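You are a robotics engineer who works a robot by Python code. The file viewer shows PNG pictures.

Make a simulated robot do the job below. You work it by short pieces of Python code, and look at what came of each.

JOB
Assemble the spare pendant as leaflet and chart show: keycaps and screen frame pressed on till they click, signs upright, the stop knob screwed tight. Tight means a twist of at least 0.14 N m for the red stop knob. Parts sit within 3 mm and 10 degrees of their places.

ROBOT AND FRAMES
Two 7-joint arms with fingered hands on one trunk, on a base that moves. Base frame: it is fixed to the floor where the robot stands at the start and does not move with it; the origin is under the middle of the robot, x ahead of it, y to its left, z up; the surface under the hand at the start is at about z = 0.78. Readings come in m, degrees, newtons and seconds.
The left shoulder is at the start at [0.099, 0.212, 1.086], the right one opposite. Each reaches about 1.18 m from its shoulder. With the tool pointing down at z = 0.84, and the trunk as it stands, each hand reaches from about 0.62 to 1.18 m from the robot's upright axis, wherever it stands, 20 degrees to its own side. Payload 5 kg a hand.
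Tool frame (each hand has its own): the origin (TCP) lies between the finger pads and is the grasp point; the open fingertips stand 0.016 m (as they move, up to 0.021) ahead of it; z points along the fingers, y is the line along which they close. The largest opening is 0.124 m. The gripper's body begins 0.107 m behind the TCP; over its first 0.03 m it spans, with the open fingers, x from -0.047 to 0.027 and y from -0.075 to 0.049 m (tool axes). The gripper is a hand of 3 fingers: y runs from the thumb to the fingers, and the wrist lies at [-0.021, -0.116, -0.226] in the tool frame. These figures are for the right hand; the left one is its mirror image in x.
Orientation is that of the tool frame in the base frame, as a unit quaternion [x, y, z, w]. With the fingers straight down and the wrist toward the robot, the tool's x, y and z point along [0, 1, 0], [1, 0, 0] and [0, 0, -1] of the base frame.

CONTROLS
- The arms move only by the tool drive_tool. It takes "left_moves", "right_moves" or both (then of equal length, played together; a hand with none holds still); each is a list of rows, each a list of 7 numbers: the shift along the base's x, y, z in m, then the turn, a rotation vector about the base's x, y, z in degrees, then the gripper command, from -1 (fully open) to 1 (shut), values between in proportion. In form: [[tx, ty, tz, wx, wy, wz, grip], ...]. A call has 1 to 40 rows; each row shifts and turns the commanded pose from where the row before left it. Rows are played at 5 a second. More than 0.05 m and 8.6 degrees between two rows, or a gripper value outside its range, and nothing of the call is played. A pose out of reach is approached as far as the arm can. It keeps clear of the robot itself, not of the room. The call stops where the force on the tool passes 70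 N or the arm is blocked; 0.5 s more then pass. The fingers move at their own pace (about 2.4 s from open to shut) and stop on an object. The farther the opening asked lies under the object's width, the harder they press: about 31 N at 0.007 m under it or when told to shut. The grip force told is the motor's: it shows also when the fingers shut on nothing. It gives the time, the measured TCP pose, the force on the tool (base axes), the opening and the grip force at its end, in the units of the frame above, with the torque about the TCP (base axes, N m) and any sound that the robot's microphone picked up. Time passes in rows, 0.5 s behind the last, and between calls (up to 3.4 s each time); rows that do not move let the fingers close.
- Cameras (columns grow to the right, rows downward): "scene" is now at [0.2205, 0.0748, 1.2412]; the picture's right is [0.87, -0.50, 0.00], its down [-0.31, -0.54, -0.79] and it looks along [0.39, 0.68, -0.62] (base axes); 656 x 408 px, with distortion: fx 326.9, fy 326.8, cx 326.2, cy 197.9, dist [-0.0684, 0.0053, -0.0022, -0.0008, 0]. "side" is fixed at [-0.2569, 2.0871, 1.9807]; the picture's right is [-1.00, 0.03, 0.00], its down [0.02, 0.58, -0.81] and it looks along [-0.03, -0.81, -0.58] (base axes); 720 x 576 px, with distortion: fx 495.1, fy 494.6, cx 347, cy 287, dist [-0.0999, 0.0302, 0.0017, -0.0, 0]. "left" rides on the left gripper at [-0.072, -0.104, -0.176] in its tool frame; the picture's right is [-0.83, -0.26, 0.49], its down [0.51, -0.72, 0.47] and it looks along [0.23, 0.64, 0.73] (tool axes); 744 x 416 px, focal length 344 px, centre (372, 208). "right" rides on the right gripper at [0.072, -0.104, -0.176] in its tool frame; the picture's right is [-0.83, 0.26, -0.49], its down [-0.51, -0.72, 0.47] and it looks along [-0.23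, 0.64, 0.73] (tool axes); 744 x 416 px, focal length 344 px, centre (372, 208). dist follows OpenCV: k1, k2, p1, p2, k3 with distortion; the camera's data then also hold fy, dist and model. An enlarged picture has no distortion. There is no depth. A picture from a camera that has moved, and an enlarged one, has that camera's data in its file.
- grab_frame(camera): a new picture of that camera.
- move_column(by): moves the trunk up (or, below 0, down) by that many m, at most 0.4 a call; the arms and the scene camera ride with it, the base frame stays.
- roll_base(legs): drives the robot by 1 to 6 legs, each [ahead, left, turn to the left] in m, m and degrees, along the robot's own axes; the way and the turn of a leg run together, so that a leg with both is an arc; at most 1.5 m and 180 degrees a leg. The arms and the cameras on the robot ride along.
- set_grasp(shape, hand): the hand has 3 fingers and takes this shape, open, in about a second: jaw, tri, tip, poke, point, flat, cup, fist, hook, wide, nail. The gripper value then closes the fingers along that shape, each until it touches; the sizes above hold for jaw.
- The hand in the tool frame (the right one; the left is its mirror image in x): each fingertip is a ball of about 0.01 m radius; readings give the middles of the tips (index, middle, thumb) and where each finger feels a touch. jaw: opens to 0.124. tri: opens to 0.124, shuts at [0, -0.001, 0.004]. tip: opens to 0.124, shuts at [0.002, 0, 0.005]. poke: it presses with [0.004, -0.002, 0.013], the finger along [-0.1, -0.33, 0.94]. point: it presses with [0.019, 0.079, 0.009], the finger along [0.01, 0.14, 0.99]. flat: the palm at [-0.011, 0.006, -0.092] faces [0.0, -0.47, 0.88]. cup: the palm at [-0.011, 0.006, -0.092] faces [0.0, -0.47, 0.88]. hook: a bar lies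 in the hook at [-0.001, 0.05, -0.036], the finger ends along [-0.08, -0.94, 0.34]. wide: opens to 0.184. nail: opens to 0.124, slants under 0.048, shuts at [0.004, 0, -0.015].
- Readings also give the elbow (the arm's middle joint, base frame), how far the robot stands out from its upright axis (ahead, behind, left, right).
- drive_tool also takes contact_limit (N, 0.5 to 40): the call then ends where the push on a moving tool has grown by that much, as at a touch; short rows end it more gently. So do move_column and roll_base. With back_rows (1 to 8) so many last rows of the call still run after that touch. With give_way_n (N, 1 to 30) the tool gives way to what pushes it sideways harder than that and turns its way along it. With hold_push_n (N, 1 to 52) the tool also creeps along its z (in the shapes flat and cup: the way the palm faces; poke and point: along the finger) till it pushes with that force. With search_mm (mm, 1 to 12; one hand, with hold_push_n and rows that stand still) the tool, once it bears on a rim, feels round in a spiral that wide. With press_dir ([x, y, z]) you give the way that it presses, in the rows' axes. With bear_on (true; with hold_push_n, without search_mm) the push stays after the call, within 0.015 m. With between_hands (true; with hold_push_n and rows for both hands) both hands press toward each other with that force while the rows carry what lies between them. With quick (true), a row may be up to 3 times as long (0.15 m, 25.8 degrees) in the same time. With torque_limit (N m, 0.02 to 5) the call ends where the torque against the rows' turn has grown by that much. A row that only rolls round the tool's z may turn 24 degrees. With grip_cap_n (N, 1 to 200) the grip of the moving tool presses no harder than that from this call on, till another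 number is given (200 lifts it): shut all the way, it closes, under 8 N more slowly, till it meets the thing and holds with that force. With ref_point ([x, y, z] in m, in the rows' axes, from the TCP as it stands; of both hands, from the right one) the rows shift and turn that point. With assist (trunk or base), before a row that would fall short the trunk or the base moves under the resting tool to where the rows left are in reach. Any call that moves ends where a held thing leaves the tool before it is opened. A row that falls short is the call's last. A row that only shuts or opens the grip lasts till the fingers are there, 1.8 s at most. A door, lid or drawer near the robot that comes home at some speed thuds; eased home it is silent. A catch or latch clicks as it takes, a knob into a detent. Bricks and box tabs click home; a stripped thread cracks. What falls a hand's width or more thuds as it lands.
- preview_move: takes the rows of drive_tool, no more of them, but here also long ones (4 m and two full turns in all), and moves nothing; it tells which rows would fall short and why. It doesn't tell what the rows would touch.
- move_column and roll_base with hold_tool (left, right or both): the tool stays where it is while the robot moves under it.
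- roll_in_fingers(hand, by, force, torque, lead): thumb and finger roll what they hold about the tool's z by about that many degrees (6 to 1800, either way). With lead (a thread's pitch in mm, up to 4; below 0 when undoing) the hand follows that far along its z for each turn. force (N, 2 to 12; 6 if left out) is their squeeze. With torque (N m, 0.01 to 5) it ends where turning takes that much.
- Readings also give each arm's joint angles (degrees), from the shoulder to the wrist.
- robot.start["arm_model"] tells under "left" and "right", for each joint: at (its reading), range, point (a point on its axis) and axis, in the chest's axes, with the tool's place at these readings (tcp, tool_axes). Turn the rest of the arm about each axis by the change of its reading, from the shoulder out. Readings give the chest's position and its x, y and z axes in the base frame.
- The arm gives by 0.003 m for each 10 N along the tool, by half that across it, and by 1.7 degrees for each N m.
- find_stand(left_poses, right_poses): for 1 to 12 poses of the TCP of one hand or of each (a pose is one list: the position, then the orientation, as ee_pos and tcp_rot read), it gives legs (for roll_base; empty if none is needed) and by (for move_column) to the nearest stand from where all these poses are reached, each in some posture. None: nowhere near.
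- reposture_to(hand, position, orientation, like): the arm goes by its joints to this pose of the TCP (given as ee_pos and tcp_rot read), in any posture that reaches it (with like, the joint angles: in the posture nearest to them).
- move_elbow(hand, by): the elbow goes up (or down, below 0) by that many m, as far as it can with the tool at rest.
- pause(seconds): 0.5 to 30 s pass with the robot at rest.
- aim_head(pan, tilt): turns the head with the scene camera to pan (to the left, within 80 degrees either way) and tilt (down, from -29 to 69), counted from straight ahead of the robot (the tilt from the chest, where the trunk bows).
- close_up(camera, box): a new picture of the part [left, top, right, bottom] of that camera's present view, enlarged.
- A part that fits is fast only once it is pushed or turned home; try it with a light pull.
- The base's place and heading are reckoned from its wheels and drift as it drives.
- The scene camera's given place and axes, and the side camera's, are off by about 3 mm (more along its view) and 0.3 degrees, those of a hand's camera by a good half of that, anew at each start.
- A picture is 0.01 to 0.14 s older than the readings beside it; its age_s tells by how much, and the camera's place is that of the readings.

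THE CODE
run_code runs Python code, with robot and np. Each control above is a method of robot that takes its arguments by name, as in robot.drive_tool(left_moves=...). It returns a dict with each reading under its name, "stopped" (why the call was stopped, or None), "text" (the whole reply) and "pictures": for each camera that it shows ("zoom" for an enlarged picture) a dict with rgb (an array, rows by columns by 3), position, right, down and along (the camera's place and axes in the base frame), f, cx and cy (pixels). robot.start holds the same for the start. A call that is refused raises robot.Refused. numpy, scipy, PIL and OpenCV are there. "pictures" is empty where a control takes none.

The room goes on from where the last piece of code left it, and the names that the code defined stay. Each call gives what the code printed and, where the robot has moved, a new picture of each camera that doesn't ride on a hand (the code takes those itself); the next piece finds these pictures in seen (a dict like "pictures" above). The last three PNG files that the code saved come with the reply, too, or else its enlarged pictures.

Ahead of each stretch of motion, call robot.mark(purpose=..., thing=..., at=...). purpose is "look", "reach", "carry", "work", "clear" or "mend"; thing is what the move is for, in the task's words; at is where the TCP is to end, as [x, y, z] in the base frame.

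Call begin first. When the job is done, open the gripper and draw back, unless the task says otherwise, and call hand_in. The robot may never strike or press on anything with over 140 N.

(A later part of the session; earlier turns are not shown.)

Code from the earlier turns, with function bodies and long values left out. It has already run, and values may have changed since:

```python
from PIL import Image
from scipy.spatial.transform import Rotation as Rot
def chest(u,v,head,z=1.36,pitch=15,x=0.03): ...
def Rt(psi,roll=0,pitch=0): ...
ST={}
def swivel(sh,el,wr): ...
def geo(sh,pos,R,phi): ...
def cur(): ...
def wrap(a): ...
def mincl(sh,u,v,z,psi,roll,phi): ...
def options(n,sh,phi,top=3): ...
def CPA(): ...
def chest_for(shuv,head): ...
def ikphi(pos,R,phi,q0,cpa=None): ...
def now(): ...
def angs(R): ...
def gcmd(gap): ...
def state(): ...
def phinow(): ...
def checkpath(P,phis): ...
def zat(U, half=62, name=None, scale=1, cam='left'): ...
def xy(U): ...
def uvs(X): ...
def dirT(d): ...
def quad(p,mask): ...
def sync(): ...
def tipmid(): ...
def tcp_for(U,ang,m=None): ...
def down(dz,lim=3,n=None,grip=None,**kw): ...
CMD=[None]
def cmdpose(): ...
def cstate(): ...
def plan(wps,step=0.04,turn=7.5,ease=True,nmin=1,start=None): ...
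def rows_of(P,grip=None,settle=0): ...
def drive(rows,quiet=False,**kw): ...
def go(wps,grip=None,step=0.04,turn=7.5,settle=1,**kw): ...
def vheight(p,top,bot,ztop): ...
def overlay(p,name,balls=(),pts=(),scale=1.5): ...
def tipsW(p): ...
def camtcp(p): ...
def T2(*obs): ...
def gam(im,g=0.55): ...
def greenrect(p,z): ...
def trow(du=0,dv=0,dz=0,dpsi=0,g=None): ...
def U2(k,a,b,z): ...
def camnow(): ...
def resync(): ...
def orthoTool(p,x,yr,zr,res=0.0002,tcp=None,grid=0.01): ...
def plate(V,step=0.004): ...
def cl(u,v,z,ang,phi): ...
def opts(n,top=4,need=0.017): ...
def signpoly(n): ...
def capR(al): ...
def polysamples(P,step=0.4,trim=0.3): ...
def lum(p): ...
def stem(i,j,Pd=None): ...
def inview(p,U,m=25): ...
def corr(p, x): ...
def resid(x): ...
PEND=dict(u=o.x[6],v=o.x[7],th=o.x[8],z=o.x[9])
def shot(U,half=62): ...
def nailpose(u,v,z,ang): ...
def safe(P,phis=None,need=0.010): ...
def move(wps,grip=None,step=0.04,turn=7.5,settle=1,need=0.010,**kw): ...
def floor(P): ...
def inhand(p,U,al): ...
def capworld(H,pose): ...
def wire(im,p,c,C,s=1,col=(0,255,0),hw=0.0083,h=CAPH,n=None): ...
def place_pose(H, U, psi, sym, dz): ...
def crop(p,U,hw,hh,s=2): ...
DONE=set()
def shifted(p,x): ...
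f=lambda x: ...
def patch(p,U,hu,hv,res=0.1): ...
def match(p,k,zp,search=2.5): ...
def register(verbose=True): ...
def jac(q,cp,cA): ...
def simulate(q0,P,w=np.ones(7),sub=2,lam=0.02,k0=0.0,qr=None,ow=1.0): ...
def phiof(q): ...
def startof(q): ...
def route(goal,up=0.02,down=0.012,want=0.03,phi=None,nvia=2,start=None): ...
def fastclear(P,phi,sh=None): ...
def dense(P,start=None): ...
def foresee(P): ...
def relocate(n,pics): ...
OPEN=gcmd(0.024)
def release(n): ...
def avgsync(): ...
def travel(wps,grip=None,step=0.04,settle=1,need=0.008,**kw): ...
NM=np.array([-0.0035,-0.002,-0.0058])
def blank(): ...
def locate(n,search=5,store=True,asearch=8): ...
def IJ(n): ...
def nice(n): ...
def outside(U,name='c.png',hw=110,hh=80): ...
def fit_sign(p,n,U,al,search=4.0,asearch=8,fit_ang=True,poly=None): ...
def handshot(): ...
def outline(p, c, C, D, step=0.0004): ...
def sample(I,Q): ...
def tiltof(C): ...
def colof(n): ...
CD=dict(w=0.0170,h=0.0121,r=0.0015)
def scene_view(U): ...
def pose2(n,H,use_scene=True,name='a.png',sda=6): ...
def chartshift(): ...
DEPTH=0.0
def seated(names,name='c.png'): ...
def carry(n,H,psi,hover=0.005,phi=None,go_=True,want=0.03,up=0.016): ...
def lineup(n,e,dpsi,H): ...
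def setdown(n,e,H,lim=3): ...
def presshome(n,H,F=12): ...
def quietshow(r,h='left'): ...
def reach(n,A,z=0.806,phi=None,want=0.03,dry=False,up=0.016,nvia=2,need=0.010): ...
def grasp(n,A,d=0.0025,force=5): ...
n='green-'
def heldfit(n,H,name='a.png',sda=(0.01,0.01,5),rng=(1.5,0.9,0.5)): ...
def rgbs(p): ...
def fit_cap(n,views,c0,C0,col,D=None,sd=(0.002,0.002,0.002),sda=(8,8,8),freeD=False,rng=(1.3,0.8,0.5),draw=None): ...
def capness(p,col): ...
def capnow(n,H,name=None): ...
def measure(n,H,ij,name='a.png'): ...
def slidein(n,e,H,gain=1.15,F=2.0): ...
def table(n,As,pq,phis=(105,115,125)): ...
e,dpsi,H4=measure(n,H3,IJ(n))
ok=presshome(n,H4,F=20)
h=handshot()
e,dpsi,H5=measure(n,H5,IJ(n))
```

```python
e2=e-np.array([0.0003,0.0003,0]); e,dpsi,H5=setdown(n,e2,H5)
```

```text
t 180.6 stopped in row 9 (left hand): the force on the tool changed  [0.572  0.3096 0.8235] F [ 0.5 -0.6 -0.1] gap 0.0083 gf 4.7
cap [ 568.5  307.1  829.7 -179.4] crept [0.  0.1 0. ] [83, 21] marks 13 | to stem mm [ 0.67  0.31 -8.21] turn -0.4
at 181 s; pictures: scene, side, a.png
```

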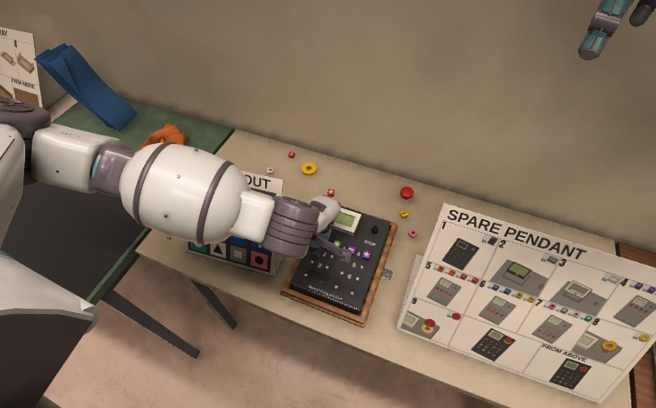

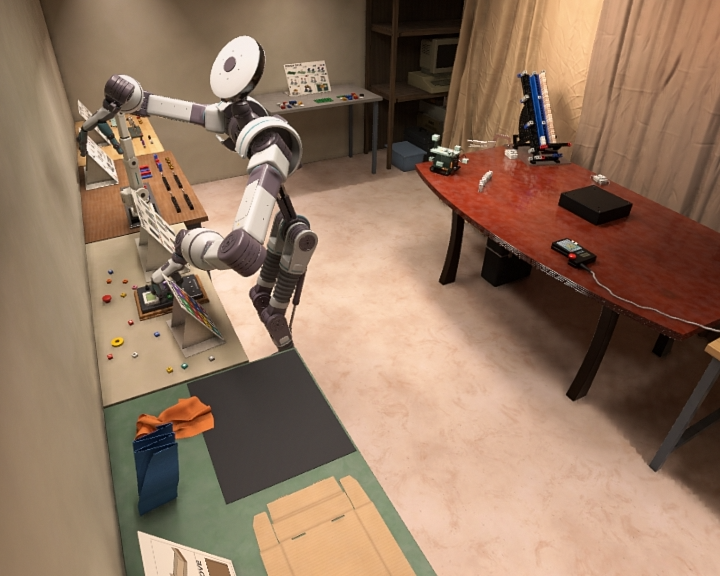

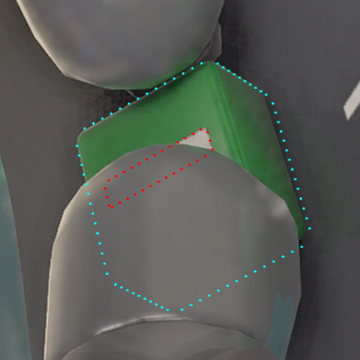

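```python
def fz():
    return (ST.get('left_mean force') or ST['left_contact_force'])[2]
def presshome(n,H,F=18,pull=1.8):
    robot.mark(purpose='work',thing=nice(n),at=[float(x) for x in xy(state()[:3]+[0,0,-0.001])])
    r=drive([trow()]*6,hold_push_n=F,press_dir=[0,0,-1],grip_cap_n=8,quiet=True); snap='snap' in r['text'] or 'click' in r['text']
    if not snap:
        print('NO SNAP'); measure(n,H,IJ(n)); return False
    f=min(r['left_contact_force'][2],F+1); up=0.00033*f
    r=drive([trow(dz=up*0.6),trow(dz=up*0.4),trow(),trow()],grip_cap_n=5,quiet=True); f1=r['left_mean force'][2]; t1=r['text']
    up2=float(np.clip((f1+pull)*0.00042,0,0.004)); print('  f %.1f -> %.1f after %.1f mm; next %.1f mm'%(f,f1,up*1000,up2*1000))
    if up2>0.0002:
        r=drive([trow(dz=up2),trow(),trow()],quiet=True); t1+=r['text']
    print('  pull',r['left_mean force'])
    if 'pop' in t1: print('POPPED'); return False
    DONE.add(IJ(n)); return True
ok=presshome(n,H5); print(ok)
e,dpsi,H6=measure(n,H5,IJ(n))
```

```text
t 182.0  [0.5728 0.3096 0.8208] F [-2.9 -0.6 14.6] gap 0.0091 gf 8.1 heard: snap
t 183.0  [0.5722 0.309  0.8207] F [-0.9 -1.1  5.1] gap 0.008 gf 4.2 heard: pop
  f 17.5 -> 5.1 after 5.8 mm; next 2.9 mm
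t 183.8  [0.5729 0.3101 0.8223] F [-0.4 -1.3  1.9] gap 0.0086 gf 5.2
  pull [0.14, -1.33, 1.86]
POPPED
False
cap [568.5 307.5 829.5 179.6] crept [ 0.1 -0.1  0. ] [93, 25] marks 12 | to stem mm [ 0.8   0.09 -8.07] turn 0.6
at 184 s; pictures: scene, side, a.png
```

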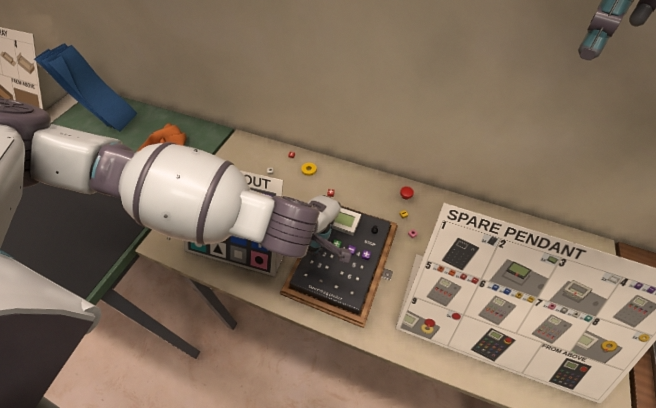

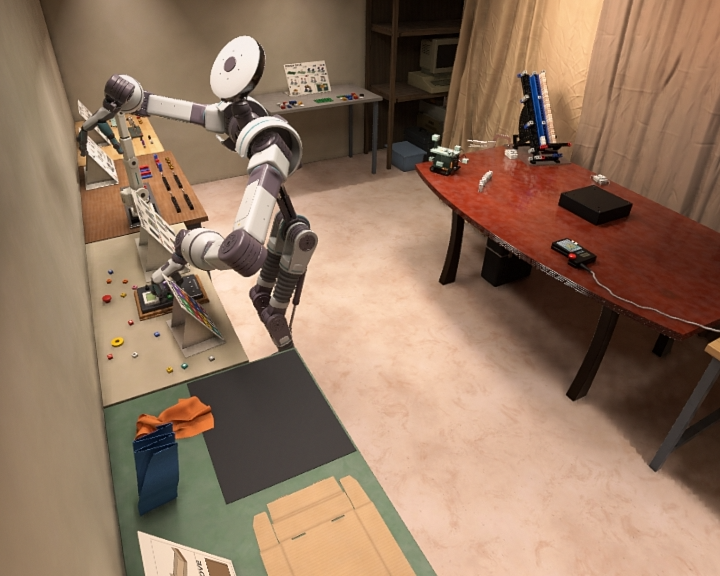

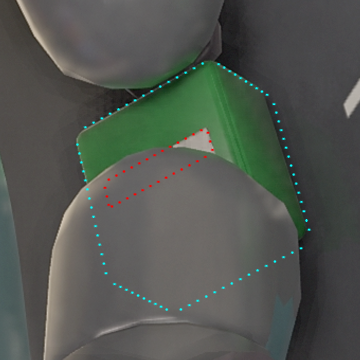

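```python
print(ST['left_wrist_torque'],ST['left_contact_force'],ST['left_touch'],ST['left_fingertips'])
z1=zat([0.58,0.31,0.835],half=20,cam='side'); Image.fromarray(gam(z1['rgb'],0.7)).save('a.png')
z2=zat([0.58,0.31,0.835],half=30,cam='scene'); Image.fromarray(gam(z2['rgb'],0.7)).save('b.png')
p=robot.grab_frame(camera='left')['pictures']['left']; Image.fromarray(gam(p['rgb'],0.7)).resize((1488,832),Image.LANCZOS).save('c.png')
print(PEND); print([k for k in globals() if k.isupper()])
```

```text
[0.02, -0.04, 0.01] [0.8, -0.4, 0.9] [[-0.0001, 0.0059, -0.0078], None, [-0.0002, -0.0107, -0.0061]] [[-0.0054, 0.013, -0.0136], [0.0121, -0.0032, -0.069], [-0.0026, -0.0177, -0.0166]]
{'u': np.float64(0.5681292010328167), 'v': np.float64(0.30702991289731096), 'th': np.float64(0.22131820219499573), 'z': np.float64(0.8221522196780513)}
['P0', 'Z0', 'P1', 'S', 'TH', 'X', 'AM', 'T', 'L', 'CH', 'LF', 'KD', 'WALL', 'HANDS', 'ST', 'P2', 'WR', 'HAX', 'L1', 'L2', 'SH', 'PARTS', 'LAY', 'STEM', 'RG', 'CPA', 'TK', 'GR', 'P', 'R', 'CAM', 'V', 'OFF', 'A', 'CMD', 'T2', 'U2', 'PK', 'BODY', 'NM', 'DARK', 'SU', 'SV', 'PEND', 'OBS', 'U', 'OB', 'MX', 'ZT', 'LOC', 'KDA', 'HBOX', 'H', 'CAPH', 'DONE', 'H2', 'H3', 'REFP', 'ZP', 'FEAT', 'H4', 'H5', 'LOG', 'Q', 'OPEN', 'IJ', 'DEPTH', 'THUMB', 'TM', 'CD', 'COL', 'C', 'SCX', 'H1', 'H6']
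at 184 s; pictures: a.png, b.png, c.png
```

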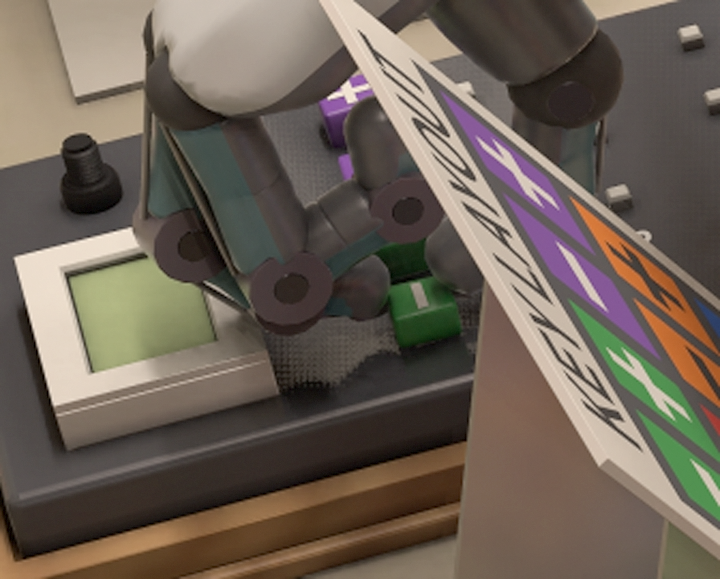

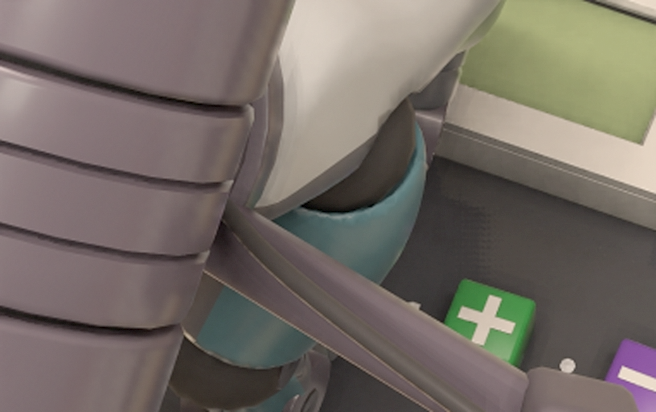

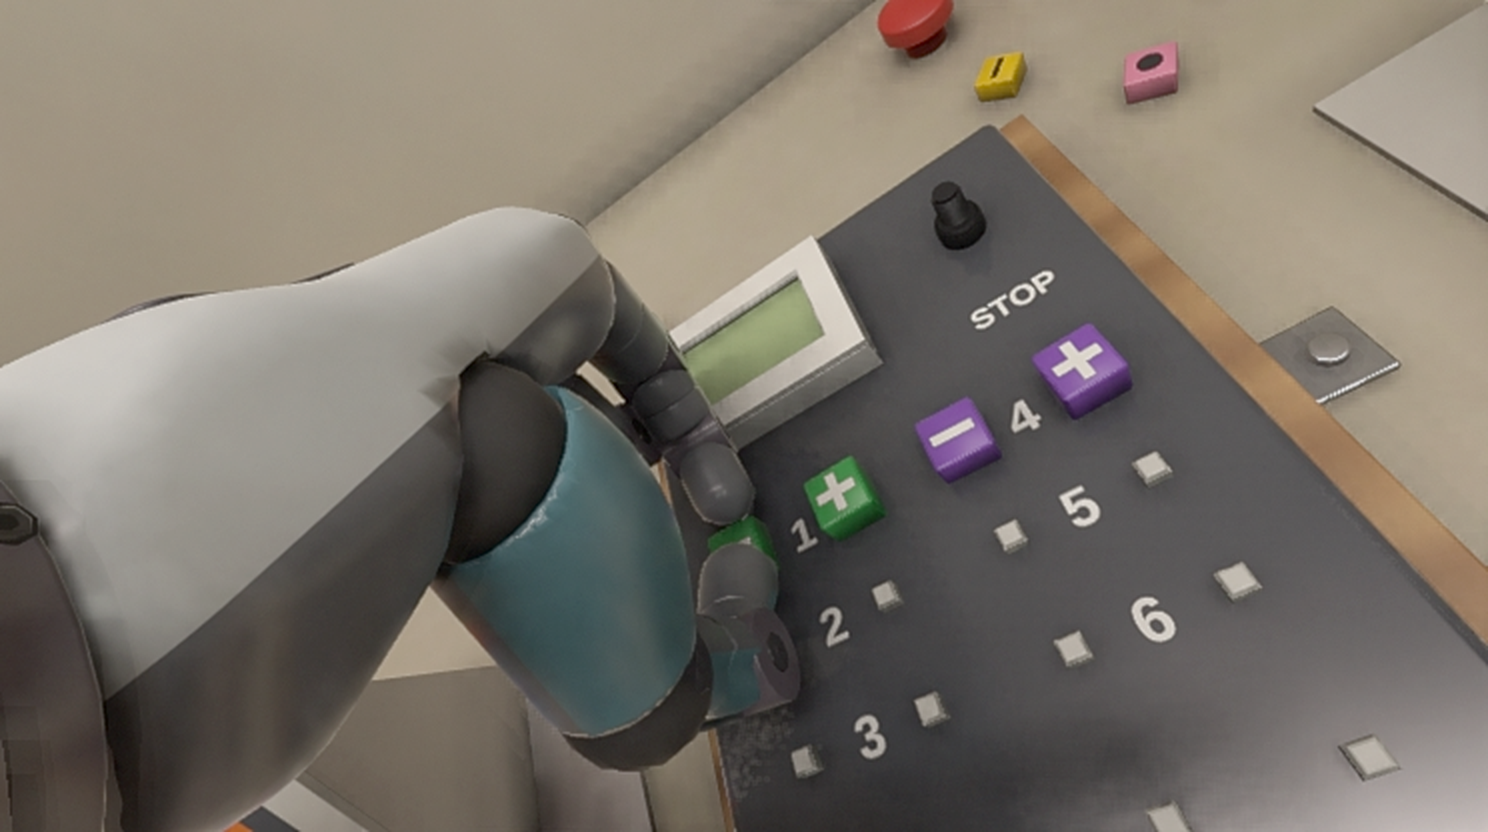

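```python
t,R=camnow(); t=(t+now()[0])/2; CMD[0]=(t,R)
piv=t+R@np.array([0,0.005,-0.007]); rv=R[:,0]*(-7.0); Rr=Rot.from_rotvec(rv,degrees=True).as_matrix()
t2=piv+Rr@(t-piv)+[0,0,-0.0009]; d=t2-t
robot.mark(purpose='mend',thing=nice(n),at=[float(x) for x in t2])
g=gcmd(0.013)
r=drive([trow(g=g),[*map(float,d),*map(float,rv),g],trow(g=g)],quiet=True)
print(np.round(state(),4))
r=drive([trow(g=1.0)],grip_cap_n=5,quiet=True); print(ST['left_touch'],ST['left_wrist_torque'])
t3,R3=camnow(); Hg=(R3.T@(t+R@H6[0]-t3),R3.T@R@H6[1]); Hg=(np.array([Hg[0][0],Hg[0][1],Hg[0][2]]),Hg[1])
e,dpsi,H7=measure(n,Hg,IJ(n)); print(np.round(H7[0]*1000,1))
z1=zat([0.58,0.31,0.835],half=20,cam='side'); Image.fromarray(gam(z1['rgb'],0.7)).save('b.png')
```

```text
t 185.3  [0.5728 0.3098 0.8193] F [-0.8  0.9  0.5] gap 0.0125 gf 0.1
[ 0.5728  0.3098  0.8193  2.7497  2.7942 -6.901 ]
t 186.4  [0.5726 0.3097 0.8195] F [-0.7  0.1  0.8] gap 0.0106 gf 5.2
[[-0.0006, 0.0076, -0.0071], None, [-0.0005, -0.0097, -0.0079]] [-0.03, -0.02, -0.01]
cap [569.9 307.9 830.1 177.7] crept [0.6 1.1 0.2] [96, 65] marks 11 | to stem mm [-0.02  0.42 -8.21] turn 2.5
[ -2.9  -1.9 -11.4]
at 186 s; pictures: scene, side, a.png, b.png
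```

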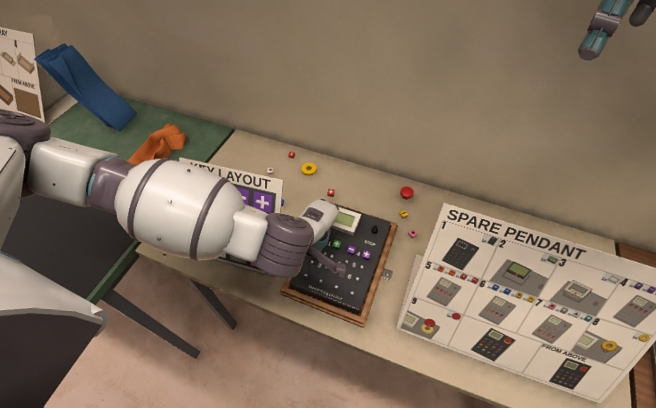

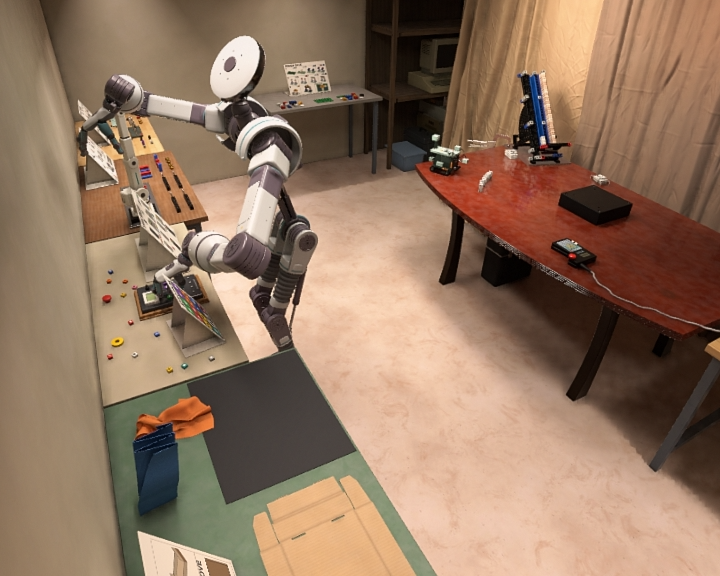

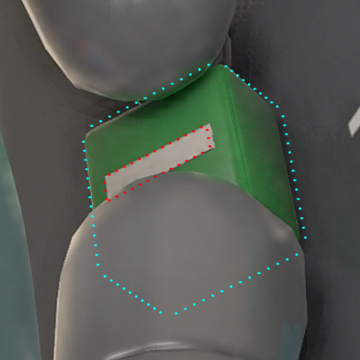

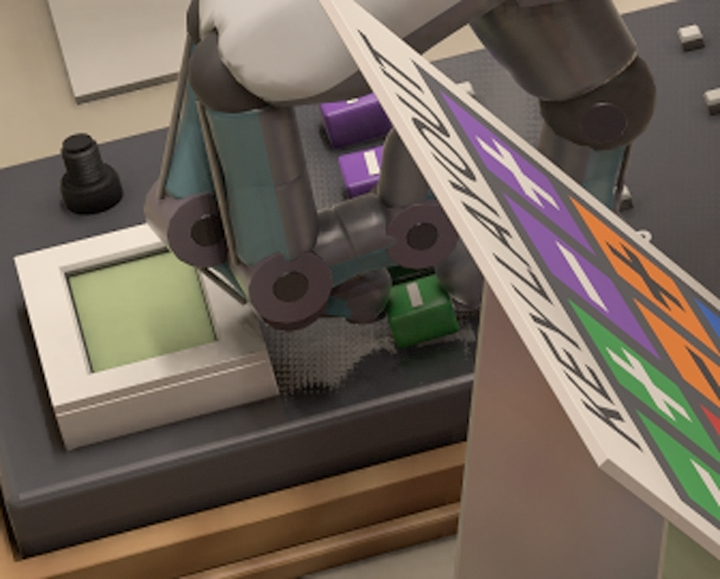

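```python
def presshome(n,H,F=13,pull=1.5):
    robot.mark(purpose='work',thing=nice(n),at=[float(x) for x in xy(state()[:3]+[0,0,-0.001])])
    r=drive([trow()]*5,hold_push_n=F,press_dir=[0,0,-1],grip_cap_n=8,quiet=True); snap='snap' in r['text'] or 'click' in r['text']
    Fv=np.array(r['left_contact_force']); tq=np.array(r['left_wrist_torque']); R=now()[1]
    print('  centre of push (tool x,y mm)',np.round((R.T@np.array([-tq[1],tq[0],0])/max(Fv[2],1))[:2]*1000,1))
    if not snap:
        print('NO SNAP'); measure(n,H,IJ(n)); return False
    f=float(np.clip(r['left_contact_force'][2],F-2,F+1)); up=0.00045*f
    r=drive([trow(dz=up*0.6),trow(dz=up*0.4),trow(),trow()],grip_cap_n=5,quiet=True); f1=r['left_mean force'][2]; t1=r['text']
    up2=float(np.clip((f1+pull)*0.0005,0,0.004)); print('  f %.1f -> %.1f after %.1f mm; next %.1f mm'%(f,f1,up*1000,up2*1000))
    if up2>0.0003 and 'pop' not in t1:
        r=drive([trow(dz=up2),trow(),trow()],quiet=True); t1+=r['text']
    print('  pull',r['left_mean force'])
    if 'pop' in t1: print('POPPED'); return False
    DONE.add(IJ(n)); return True
ok=presshome(n,H7); print(ok)
if ok: e,dpsi,H8=measure(n,H7,IJ(n))
```

```text
t 187.5  [0.5714 0.3102 0.8178] F [-2.6  1.2  9.8] gap 0.0113 gf 8.4 heard: snap
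  centre of push (tool x,y mm) [-4.3 -7.5]
t 188.4  [0.5723 0.3112 0.8185] F [-0.9 -1.   0.1] gap 0.0105 gf 5.7
  f 12.4 -> 0.1 after 5.6 mm; next 0.8 mm
t 189.1  [0.5721 0.3107 0.8197] F [-2.4 -0.8 -0. ] gap 0.0096 gf 5.0
  pull [-1.9, -1.73, -0.04]
True
cap [569.1 307.5 829.4 178. ] crept [-0.9 -0.5 -0.1] [107, 64] marks 11 | to stem mm [ 0.86  0.8  -7.27] turn 2.2
at 189 s; pictures: scene, side, a.png
```

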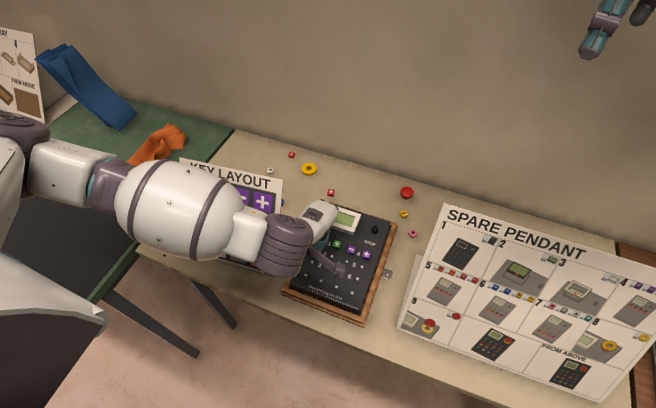

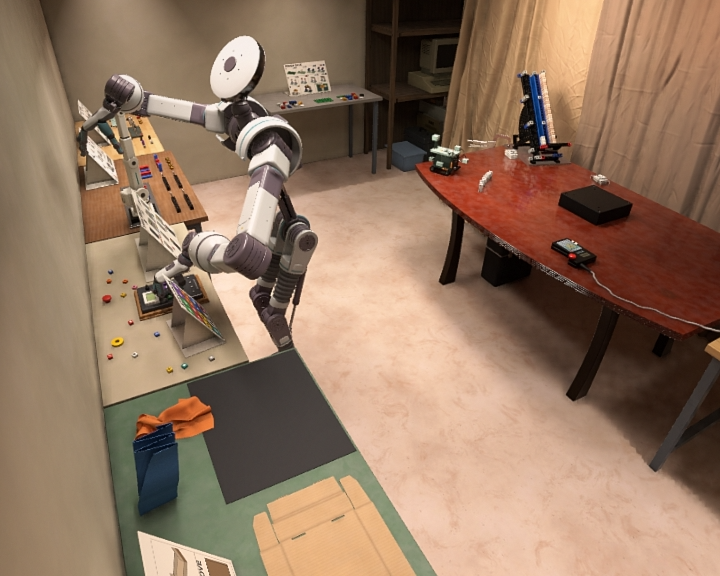

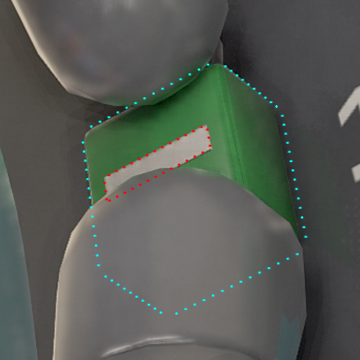

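```python
r=drive([trow(dz=0.0014),trow(),trow()],quiet=True); print(r['left_mean force'],ST['left_fingertips'],ST['left_touch'])
e,dpsi,H8=measure(n,H8,IJ(n))
print(NM,DEPTH,CD,OPEN,gcmd(0.015))
```

```text
t 189.8  [0.5721 0.3096 0.8197] F [-1.8 -0.5  0.2] gap 0.0091 gf 5.2
[-1.45, -1.21, 0.2] [[-0.0056, 0.0142, -0.014], [0.0129, -0.003, -0.0698], [-0.0029, -0.0159, -0.0156]] [[-0.0011, 0.0079, -0.0072], None, [-0.001, -0.009, -0.0068]]
cap [568.9 306.  829.4 178. ] crept [-0.3 -0.3 -0.1] [102, 57] marks 11 | to stem mm [ 1.64  1.17 -8.16] turn 2.2
[-0.0035 -0.002  -0.0058] 0.0 {'w': 0.017, 'h': 0.0121, 'r': 0.0015} 0.6129032258064516 0.7580645161290323
at 190 s; pictures: scene, side, a.png
```

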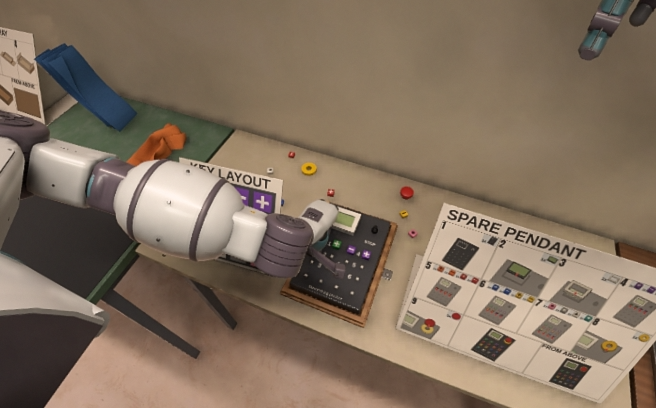

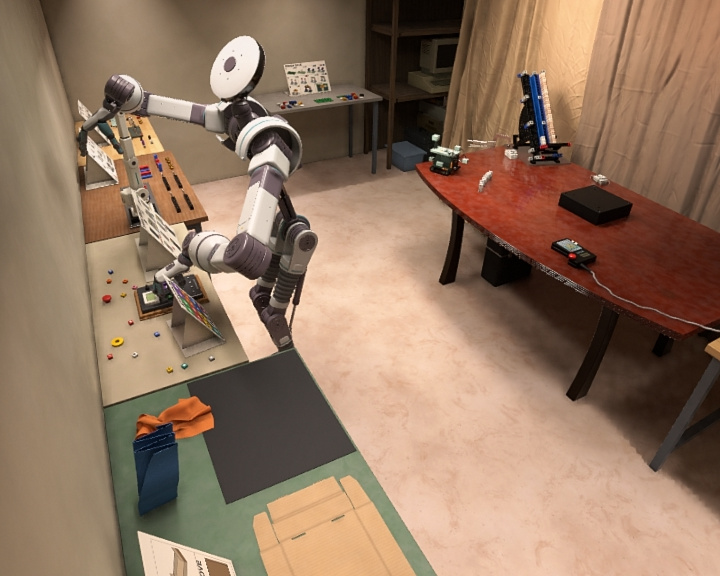

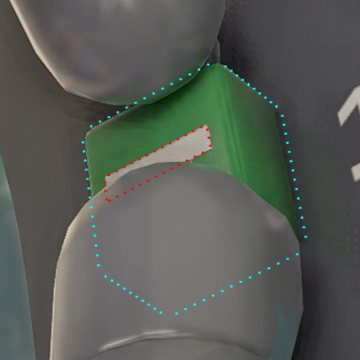

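```python
release(nice(n))
n='orange+'; A=(-102,14,-3)
table(n,[A,(-102,14,0),(-102,14,-5)],[-90])
w=reach(n,A,phi=100,dry=True,nvia=3)
```

```text
orange+ [-102, 14, -3] [25, 29, 33] place {-90: [37, 41]}
orange+ [-102, 14, 0] [26, 29, 34] place {-90: [42, 42]}
orange+ [-102, 14, -5] [24, 28, 30] place {-90: [28, 31]}
[[0.626, 0.237, 0.871, -24.688, 5.524, -5.91], [0.682, 0.159, 0.867, -50.27, 8.289, -4.94], [0.735, 0.081, 0.857, -79.0, 11.423, -3.97]]
rows 17 phi now 93 sim [ 93  93  94  96 101 109 133 145 143] clear mm [ 50  68  81  84  87 110  75  51  47  43  41  44  73  70  41  21  22] min 21 q end [ 111    3 -147   74   31   23   44]
at 191 s; pictures: scene, side
```

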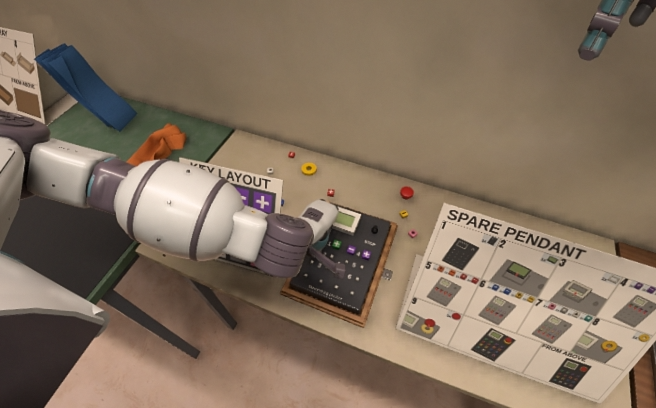

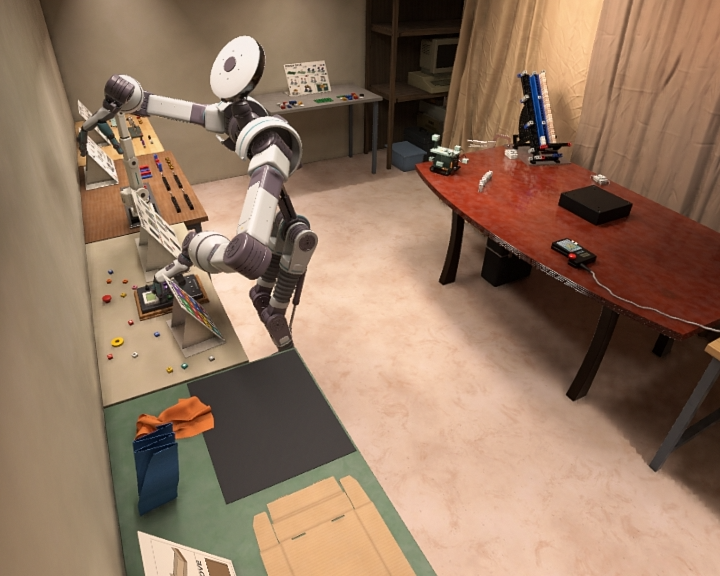

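```python
z2=zat([0.58,0.31,0.835],half=20,cam='side')
def gm(z):
    im=z['rgb'].astype(float); g=(im[...,1]-0.5*(im[...,0]+im[...,2]))[290:360,380:470]; return g
a,b=gm(z1),gm(z2)
# lower edge of the cap by columns
def low(g): 
    out=[]
    for c in range(28,70,4):
        col=g[:,c:c+4].mean(1); d=-np.diff(col); d[:35]=0; k=d.argmax(); w=np.maximum(d[k-3:k+4],0); out.append((w*np.arange(k-3,k+4)).sum()/w.sum())
    return np.array(out)
print(np.round(low(b)-low(a),1))
Image.fromarray(np.hstack([gam(z['rgb'][230:390,340:500],0.7) for z in(z1,z2)])).resize((1280,640),Image.LANCZOS).save('a.png')
```

```text
[ 4.6  2.3  3.9  4.6  3.8  5.2 -0.   5.9  1.9  4.3  5. ]
at 191 s; pictures: a.png
```

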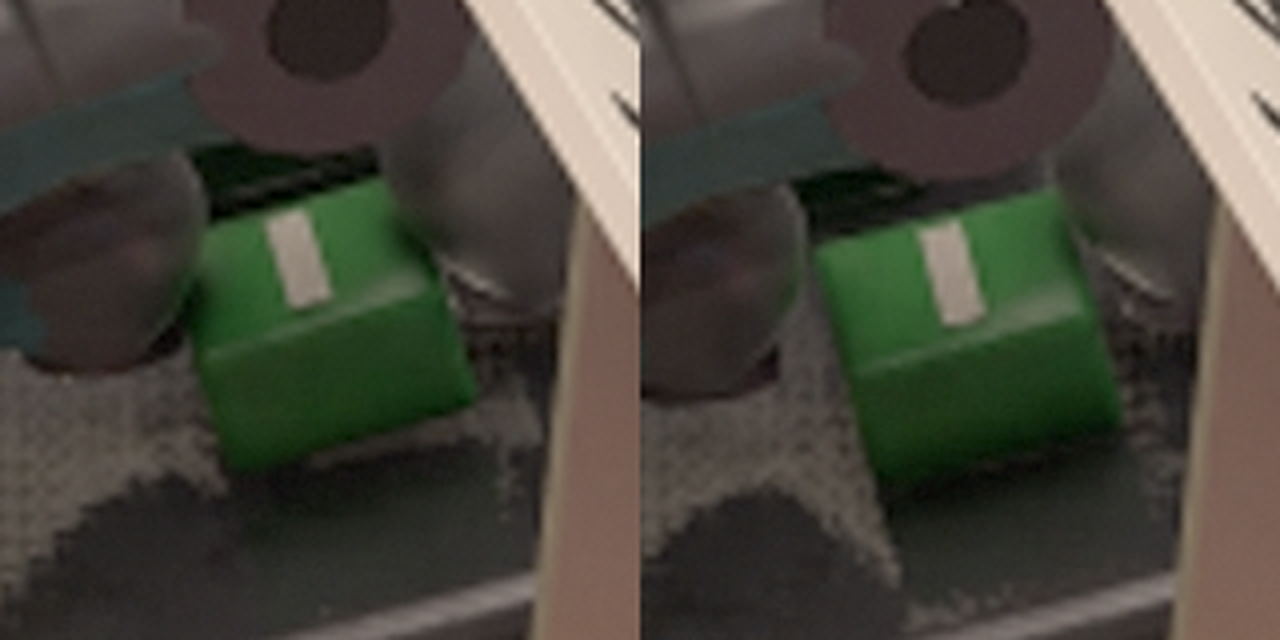

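```python
n='orange+'; A=(-102,14,0)
r=reach(n,A,phi=110,nvia=3)
o,p=locate(n,4,False,asearch=6); print(np.round(o,4)); Image.fromarray(gam(p['rgb'],0.7)).save('a.png')
seated(['green-','green+','purple-','purple+'])
```

```text
[[0.626, 0.237, 0.872, -24.883, 5.526, -5.16], [0.683, 0.16, 0.867, -50.075, 8.315, -3.44], [0.737, 0.085, 0.859, -76.634, 11.148, -1.72]]
rows 17 phi now 93 sim [ 93  93  94  96 100 109 139 146 144] clear mm [ 50  68  81  84 141 111  88  53  51  45  71  65  63  65  40  23  24] min 23 q end [ 112    1 -147   75   29   21   47]
t 195.6  [0.7937 0.0062 0.8019] F [ 0.4 -0.2  0.1] gap 0.0226 gf 0.0
   angs [-102.1   14.2   -0.2] err [ 0.2 -3.6  0.7] q [91, 18, -109, 74, 114, -31, -69] phi 102 [0.112, 0.109, 0.018]
orange+ [789.3  13.8 -17.1] score [0.88 0.9 ]
[  0.7893   0.0138 -17.145    0.884    0.8953   0.0562]
  seated green- [-0.52 -0.31] deg -1.7 score 0.93
  seated green+ [0.53 0.05] deg 2.3 score 0.93
  seated purple- [-0.49 -0.3 ] deg -1.4 score 0.95
  seated purple+ [ 0.56 -0.14] deg 2.3 score 0.94
at 196 s; pictures: scene, side, a.png, c.png
```

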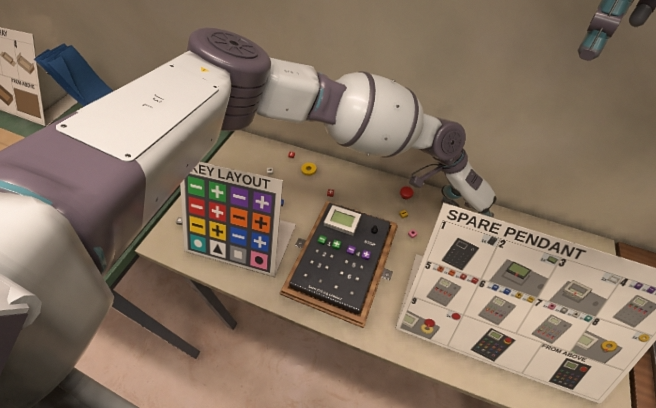

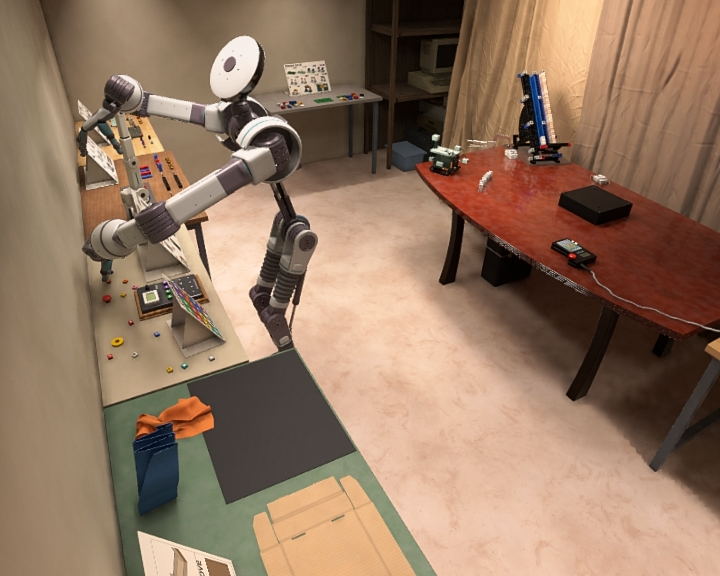

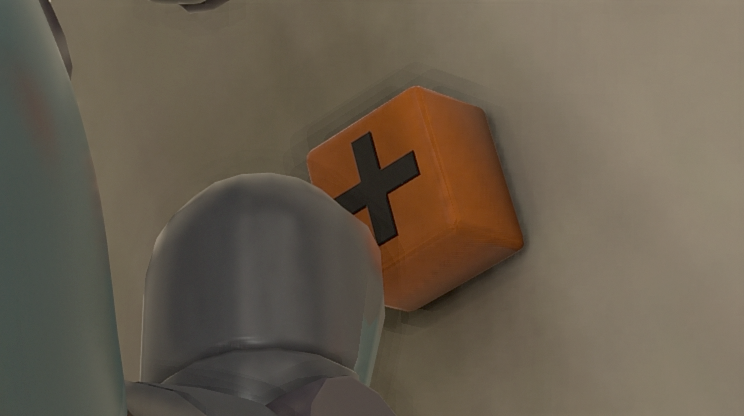

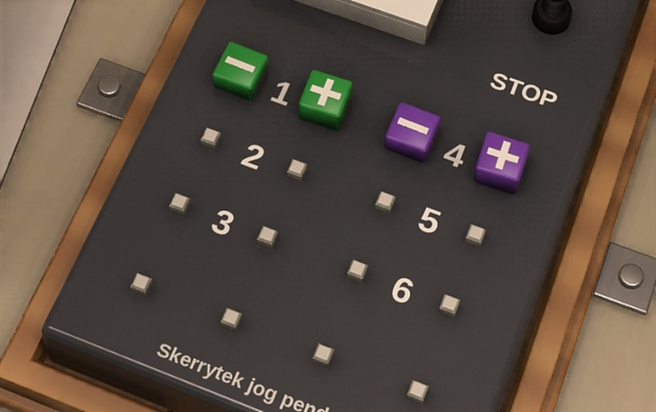

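```python
H=grasp(n,A,0.0028)
w=carry(n,H,-90,phi=100,go_=False)
```

```text
orange+ [789.3  13.8 -17.2] score [0.89 0.9 ]
t 196.6  [0.7928 0.0133 0.785 ] F [0. 0. 0.] gap 0.0226 gf 0.0
orange+ [788.7  12.9 -17. ] score [0.97 0.98]
  off mm [ 2.2 -2.  -0.7] tool [2.3 1.5 1.3]
t 197.2  [0.7959 0.0124 0.7831] F [-0.7 -0.3 -0.3] gap 0.0226 gf 0.0
orange+ [790.6  14.1 -17. ] score [0.96 0.97]
  off mm [ 0.2 -0.1  0.4] tool [ 0.3  0.1 -0.4]
t 198.5  [0.7958 0.0126 0.7835] F [-0.1  0.   0.4] gap 0.01 gf 5.1
  held [-2.5 -2.3 -8.9] angle -15.2 score [0.5  0.51] z samples [783.7 784.4 782.8 783.1 783.2 783.5]
[[0.714, 0.071, 0.854, -96.467, 14.144, 0.238], [0.641, 0.158, 0.868, -92.643, 13.475, 0.238]] [  0.5433   0.1969   0.8311 -86.7675  13.952    0.2376]
rows 12 phi now 101 sim [102 109 117 120 113 106] clear mm [23 42 69 67 51 51 48 35 28 34 38 40] min 23 q end [  95   51 -120  125   42  -27    4]
at 199 s; pictures: scene, side, b.png
```

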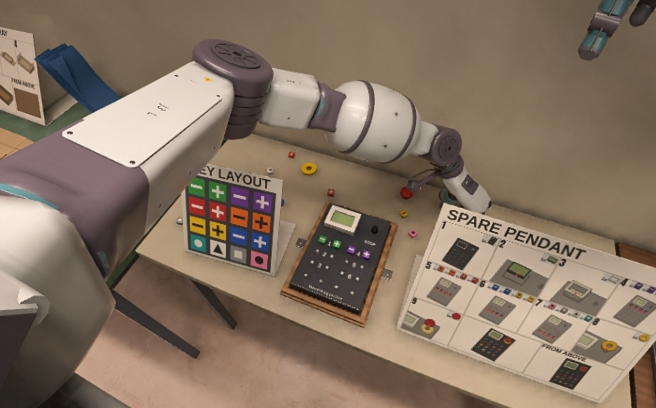

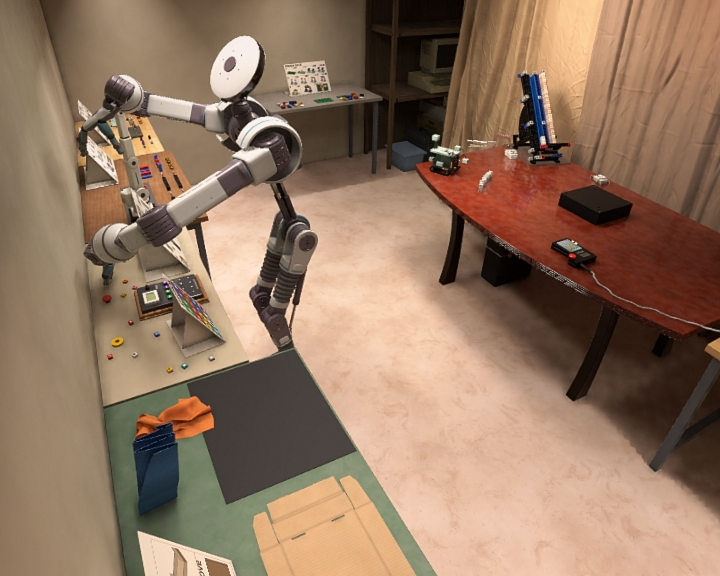

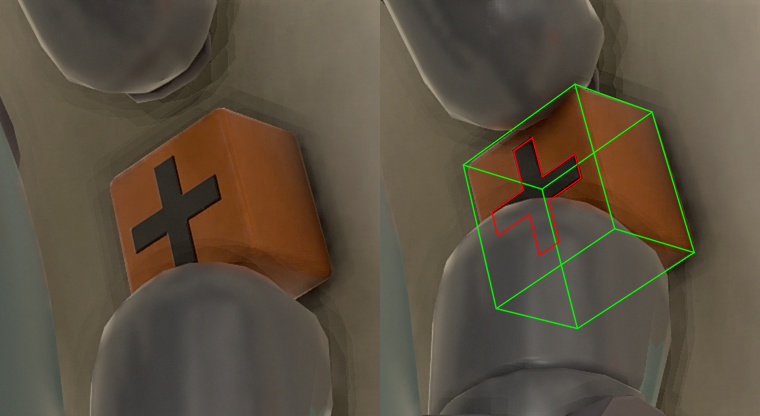

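```python
e,dpsi,H2=carry(n,H,-90,phi=100)
e,dpsi,H2=lineup(n,e,dpsi,H2)
```

```text
[[0.714, 0.071, 0.854, -96.467, 14.144, 0.238], [0.641, 0.158, 0.868, -92.643, 13.475, 0.238]] [  0.5433   0.1969   0.8311 -86.7675  13.952    0.2376]
rows 12 phi now 101 sim [102 109 117 120 113 106] clear mm [23 42 69 67 51 51 48 35 28 34 38 40] min 23 q end [  95   51 -120  125   42  -27    4]
t 201.7  [0.5454 0.2014 0.8318] F [ 0.1 -0.2 -0.4] gap 0.0091 gf 5.0
   angs [-86.8  13.6  -0.1] err [2.1 4.6 0.7] q [91, 52, -116, 124, 45, -27, -1] phi 104 [0.067, 0.041, 0.291]
cap [540.3 201.7 838.9   4.1] crept [-0.5 -0.8 -0.1] [69, 15] marks 12 | to stem mm [  0.73  -1.24 -16.48] turn -3.9
t 202.5  [0.5445 0.1992 0.8291] F [-0.1 -0.   0.1] gap 0.0091 gf 5.0
cap [538.5 201.  835.8  -3.1] crept [ 0.2 -0.2  0.1] [72, 19] marks 13 | to stem mm [  0.72  -0.58 -14.46] turn 3.3
at 202 s; pictures: scene, side, a.png
```

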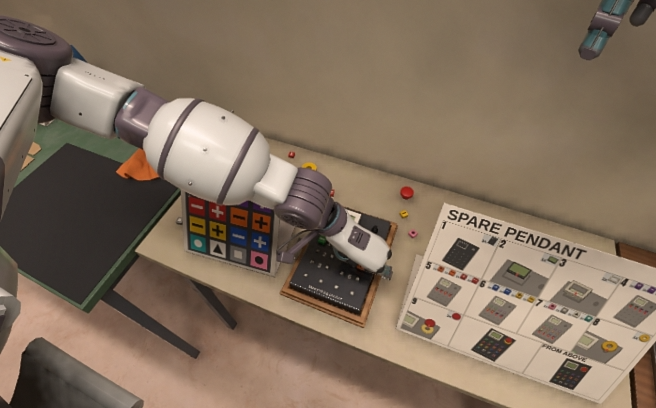

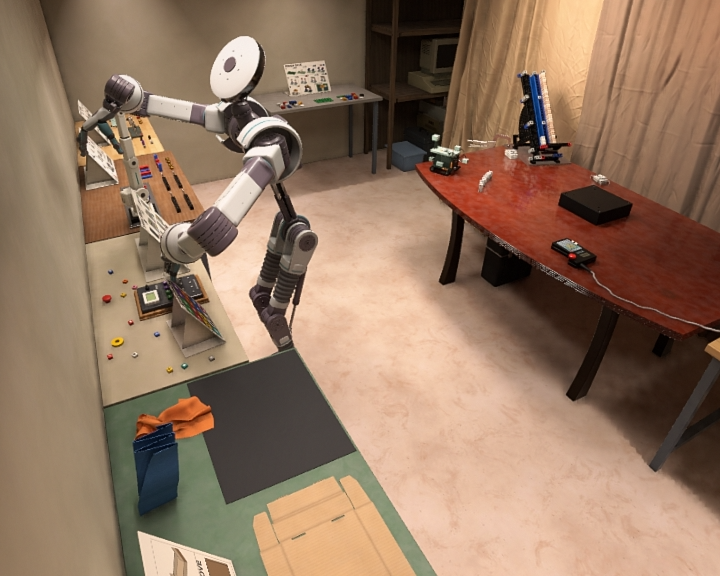

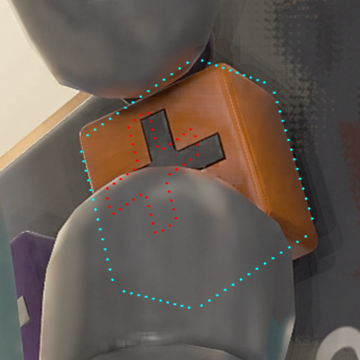

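```python
h=handshot(); t,R=h['raw']; ims=[]; res=[]
for ro in (-20,-14,-7,7,14):
    Rr=Rot.from_rotvec([0,ro,0],degrees=True).as_matrix(); pv=np.array([-0.003,0,-0.006])
    for dx in (0,-0.0015):
        Hh=(pv+Rr@(H2[0]-pv)+[dx,0,0],Rr@H2[1])
        c,C,_,cnt=fit_cap(n,[h],t+R@Hh[0],R@Hh[1],colof(n),sd=(.002,.002,0.0005),sda=(8,8,5),draw='t.png',rng=(2,1.3,0.8,0.5))
        Hn=(R.T@(c-t),R.T@C); print(ro,dx,np.round(Hn[0]*1000,1),[np.round(x,1) for x in capworld(Hn,h['raw'])[1:]],cnt); res.append(Hn); ims.append(np.array(Image.open('t.png')))
Image.fromarray(np.vstack([np.hstack(ims[0::2]),np.hstack(ims[1::2])])).save('a.png'); print(ST['left_touch'])
```

```text
-20 0 [-2.2 -3.4 -8.9] [np.float64(-7.9), np.float64(10.2)] [74, 16]
-20 -0.0015 [-2.5 -3.1 -8.4] [np.float64(-17.8), np.float64(24.5)] [49, 39]
-14 0 [-2.3 -3.7 -8.9] [np.float64(-10.0), np.float64(10.7)] [78, 18]
-14 -0.0015 [-4.6 -4.4 -9.5] [np.float64(-4.4), np.float64(15.0)] [95, 83]
-7 0 [-4.7 -4.6 -9.8] [np.float64(-4.5), np.float64(14.9)] [95, 83]
-7 -0.0015 [-4.6 -4.4 -9.6] [np.float64(-4.4), np.float64(15.0)] [95, 83]
7 0 [-4.7 -4.5 -9.8] [np.float64(-4.5), np.float64(15.0)] [95, 83]
7 -0.0015 [-4.6 -4.3 -9.5] [np.float64(-4.4), np.float64(15.0)] [95, 83]
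14 0 [-4.7 -4.4 -9.7] [np.float64(-4.4), np.float64(15.0)] [95, 83]
14 -0.0015 [-4.6 -4.3 -9.4] [np.float64(-4.4), np.float64(15.0)] [95, 83]
[[0.0001, 0.0056, -0.0059], None, [0.0018, -0.0108, -0.0061]]
at 202 s; pictures: t.png, a.png
```

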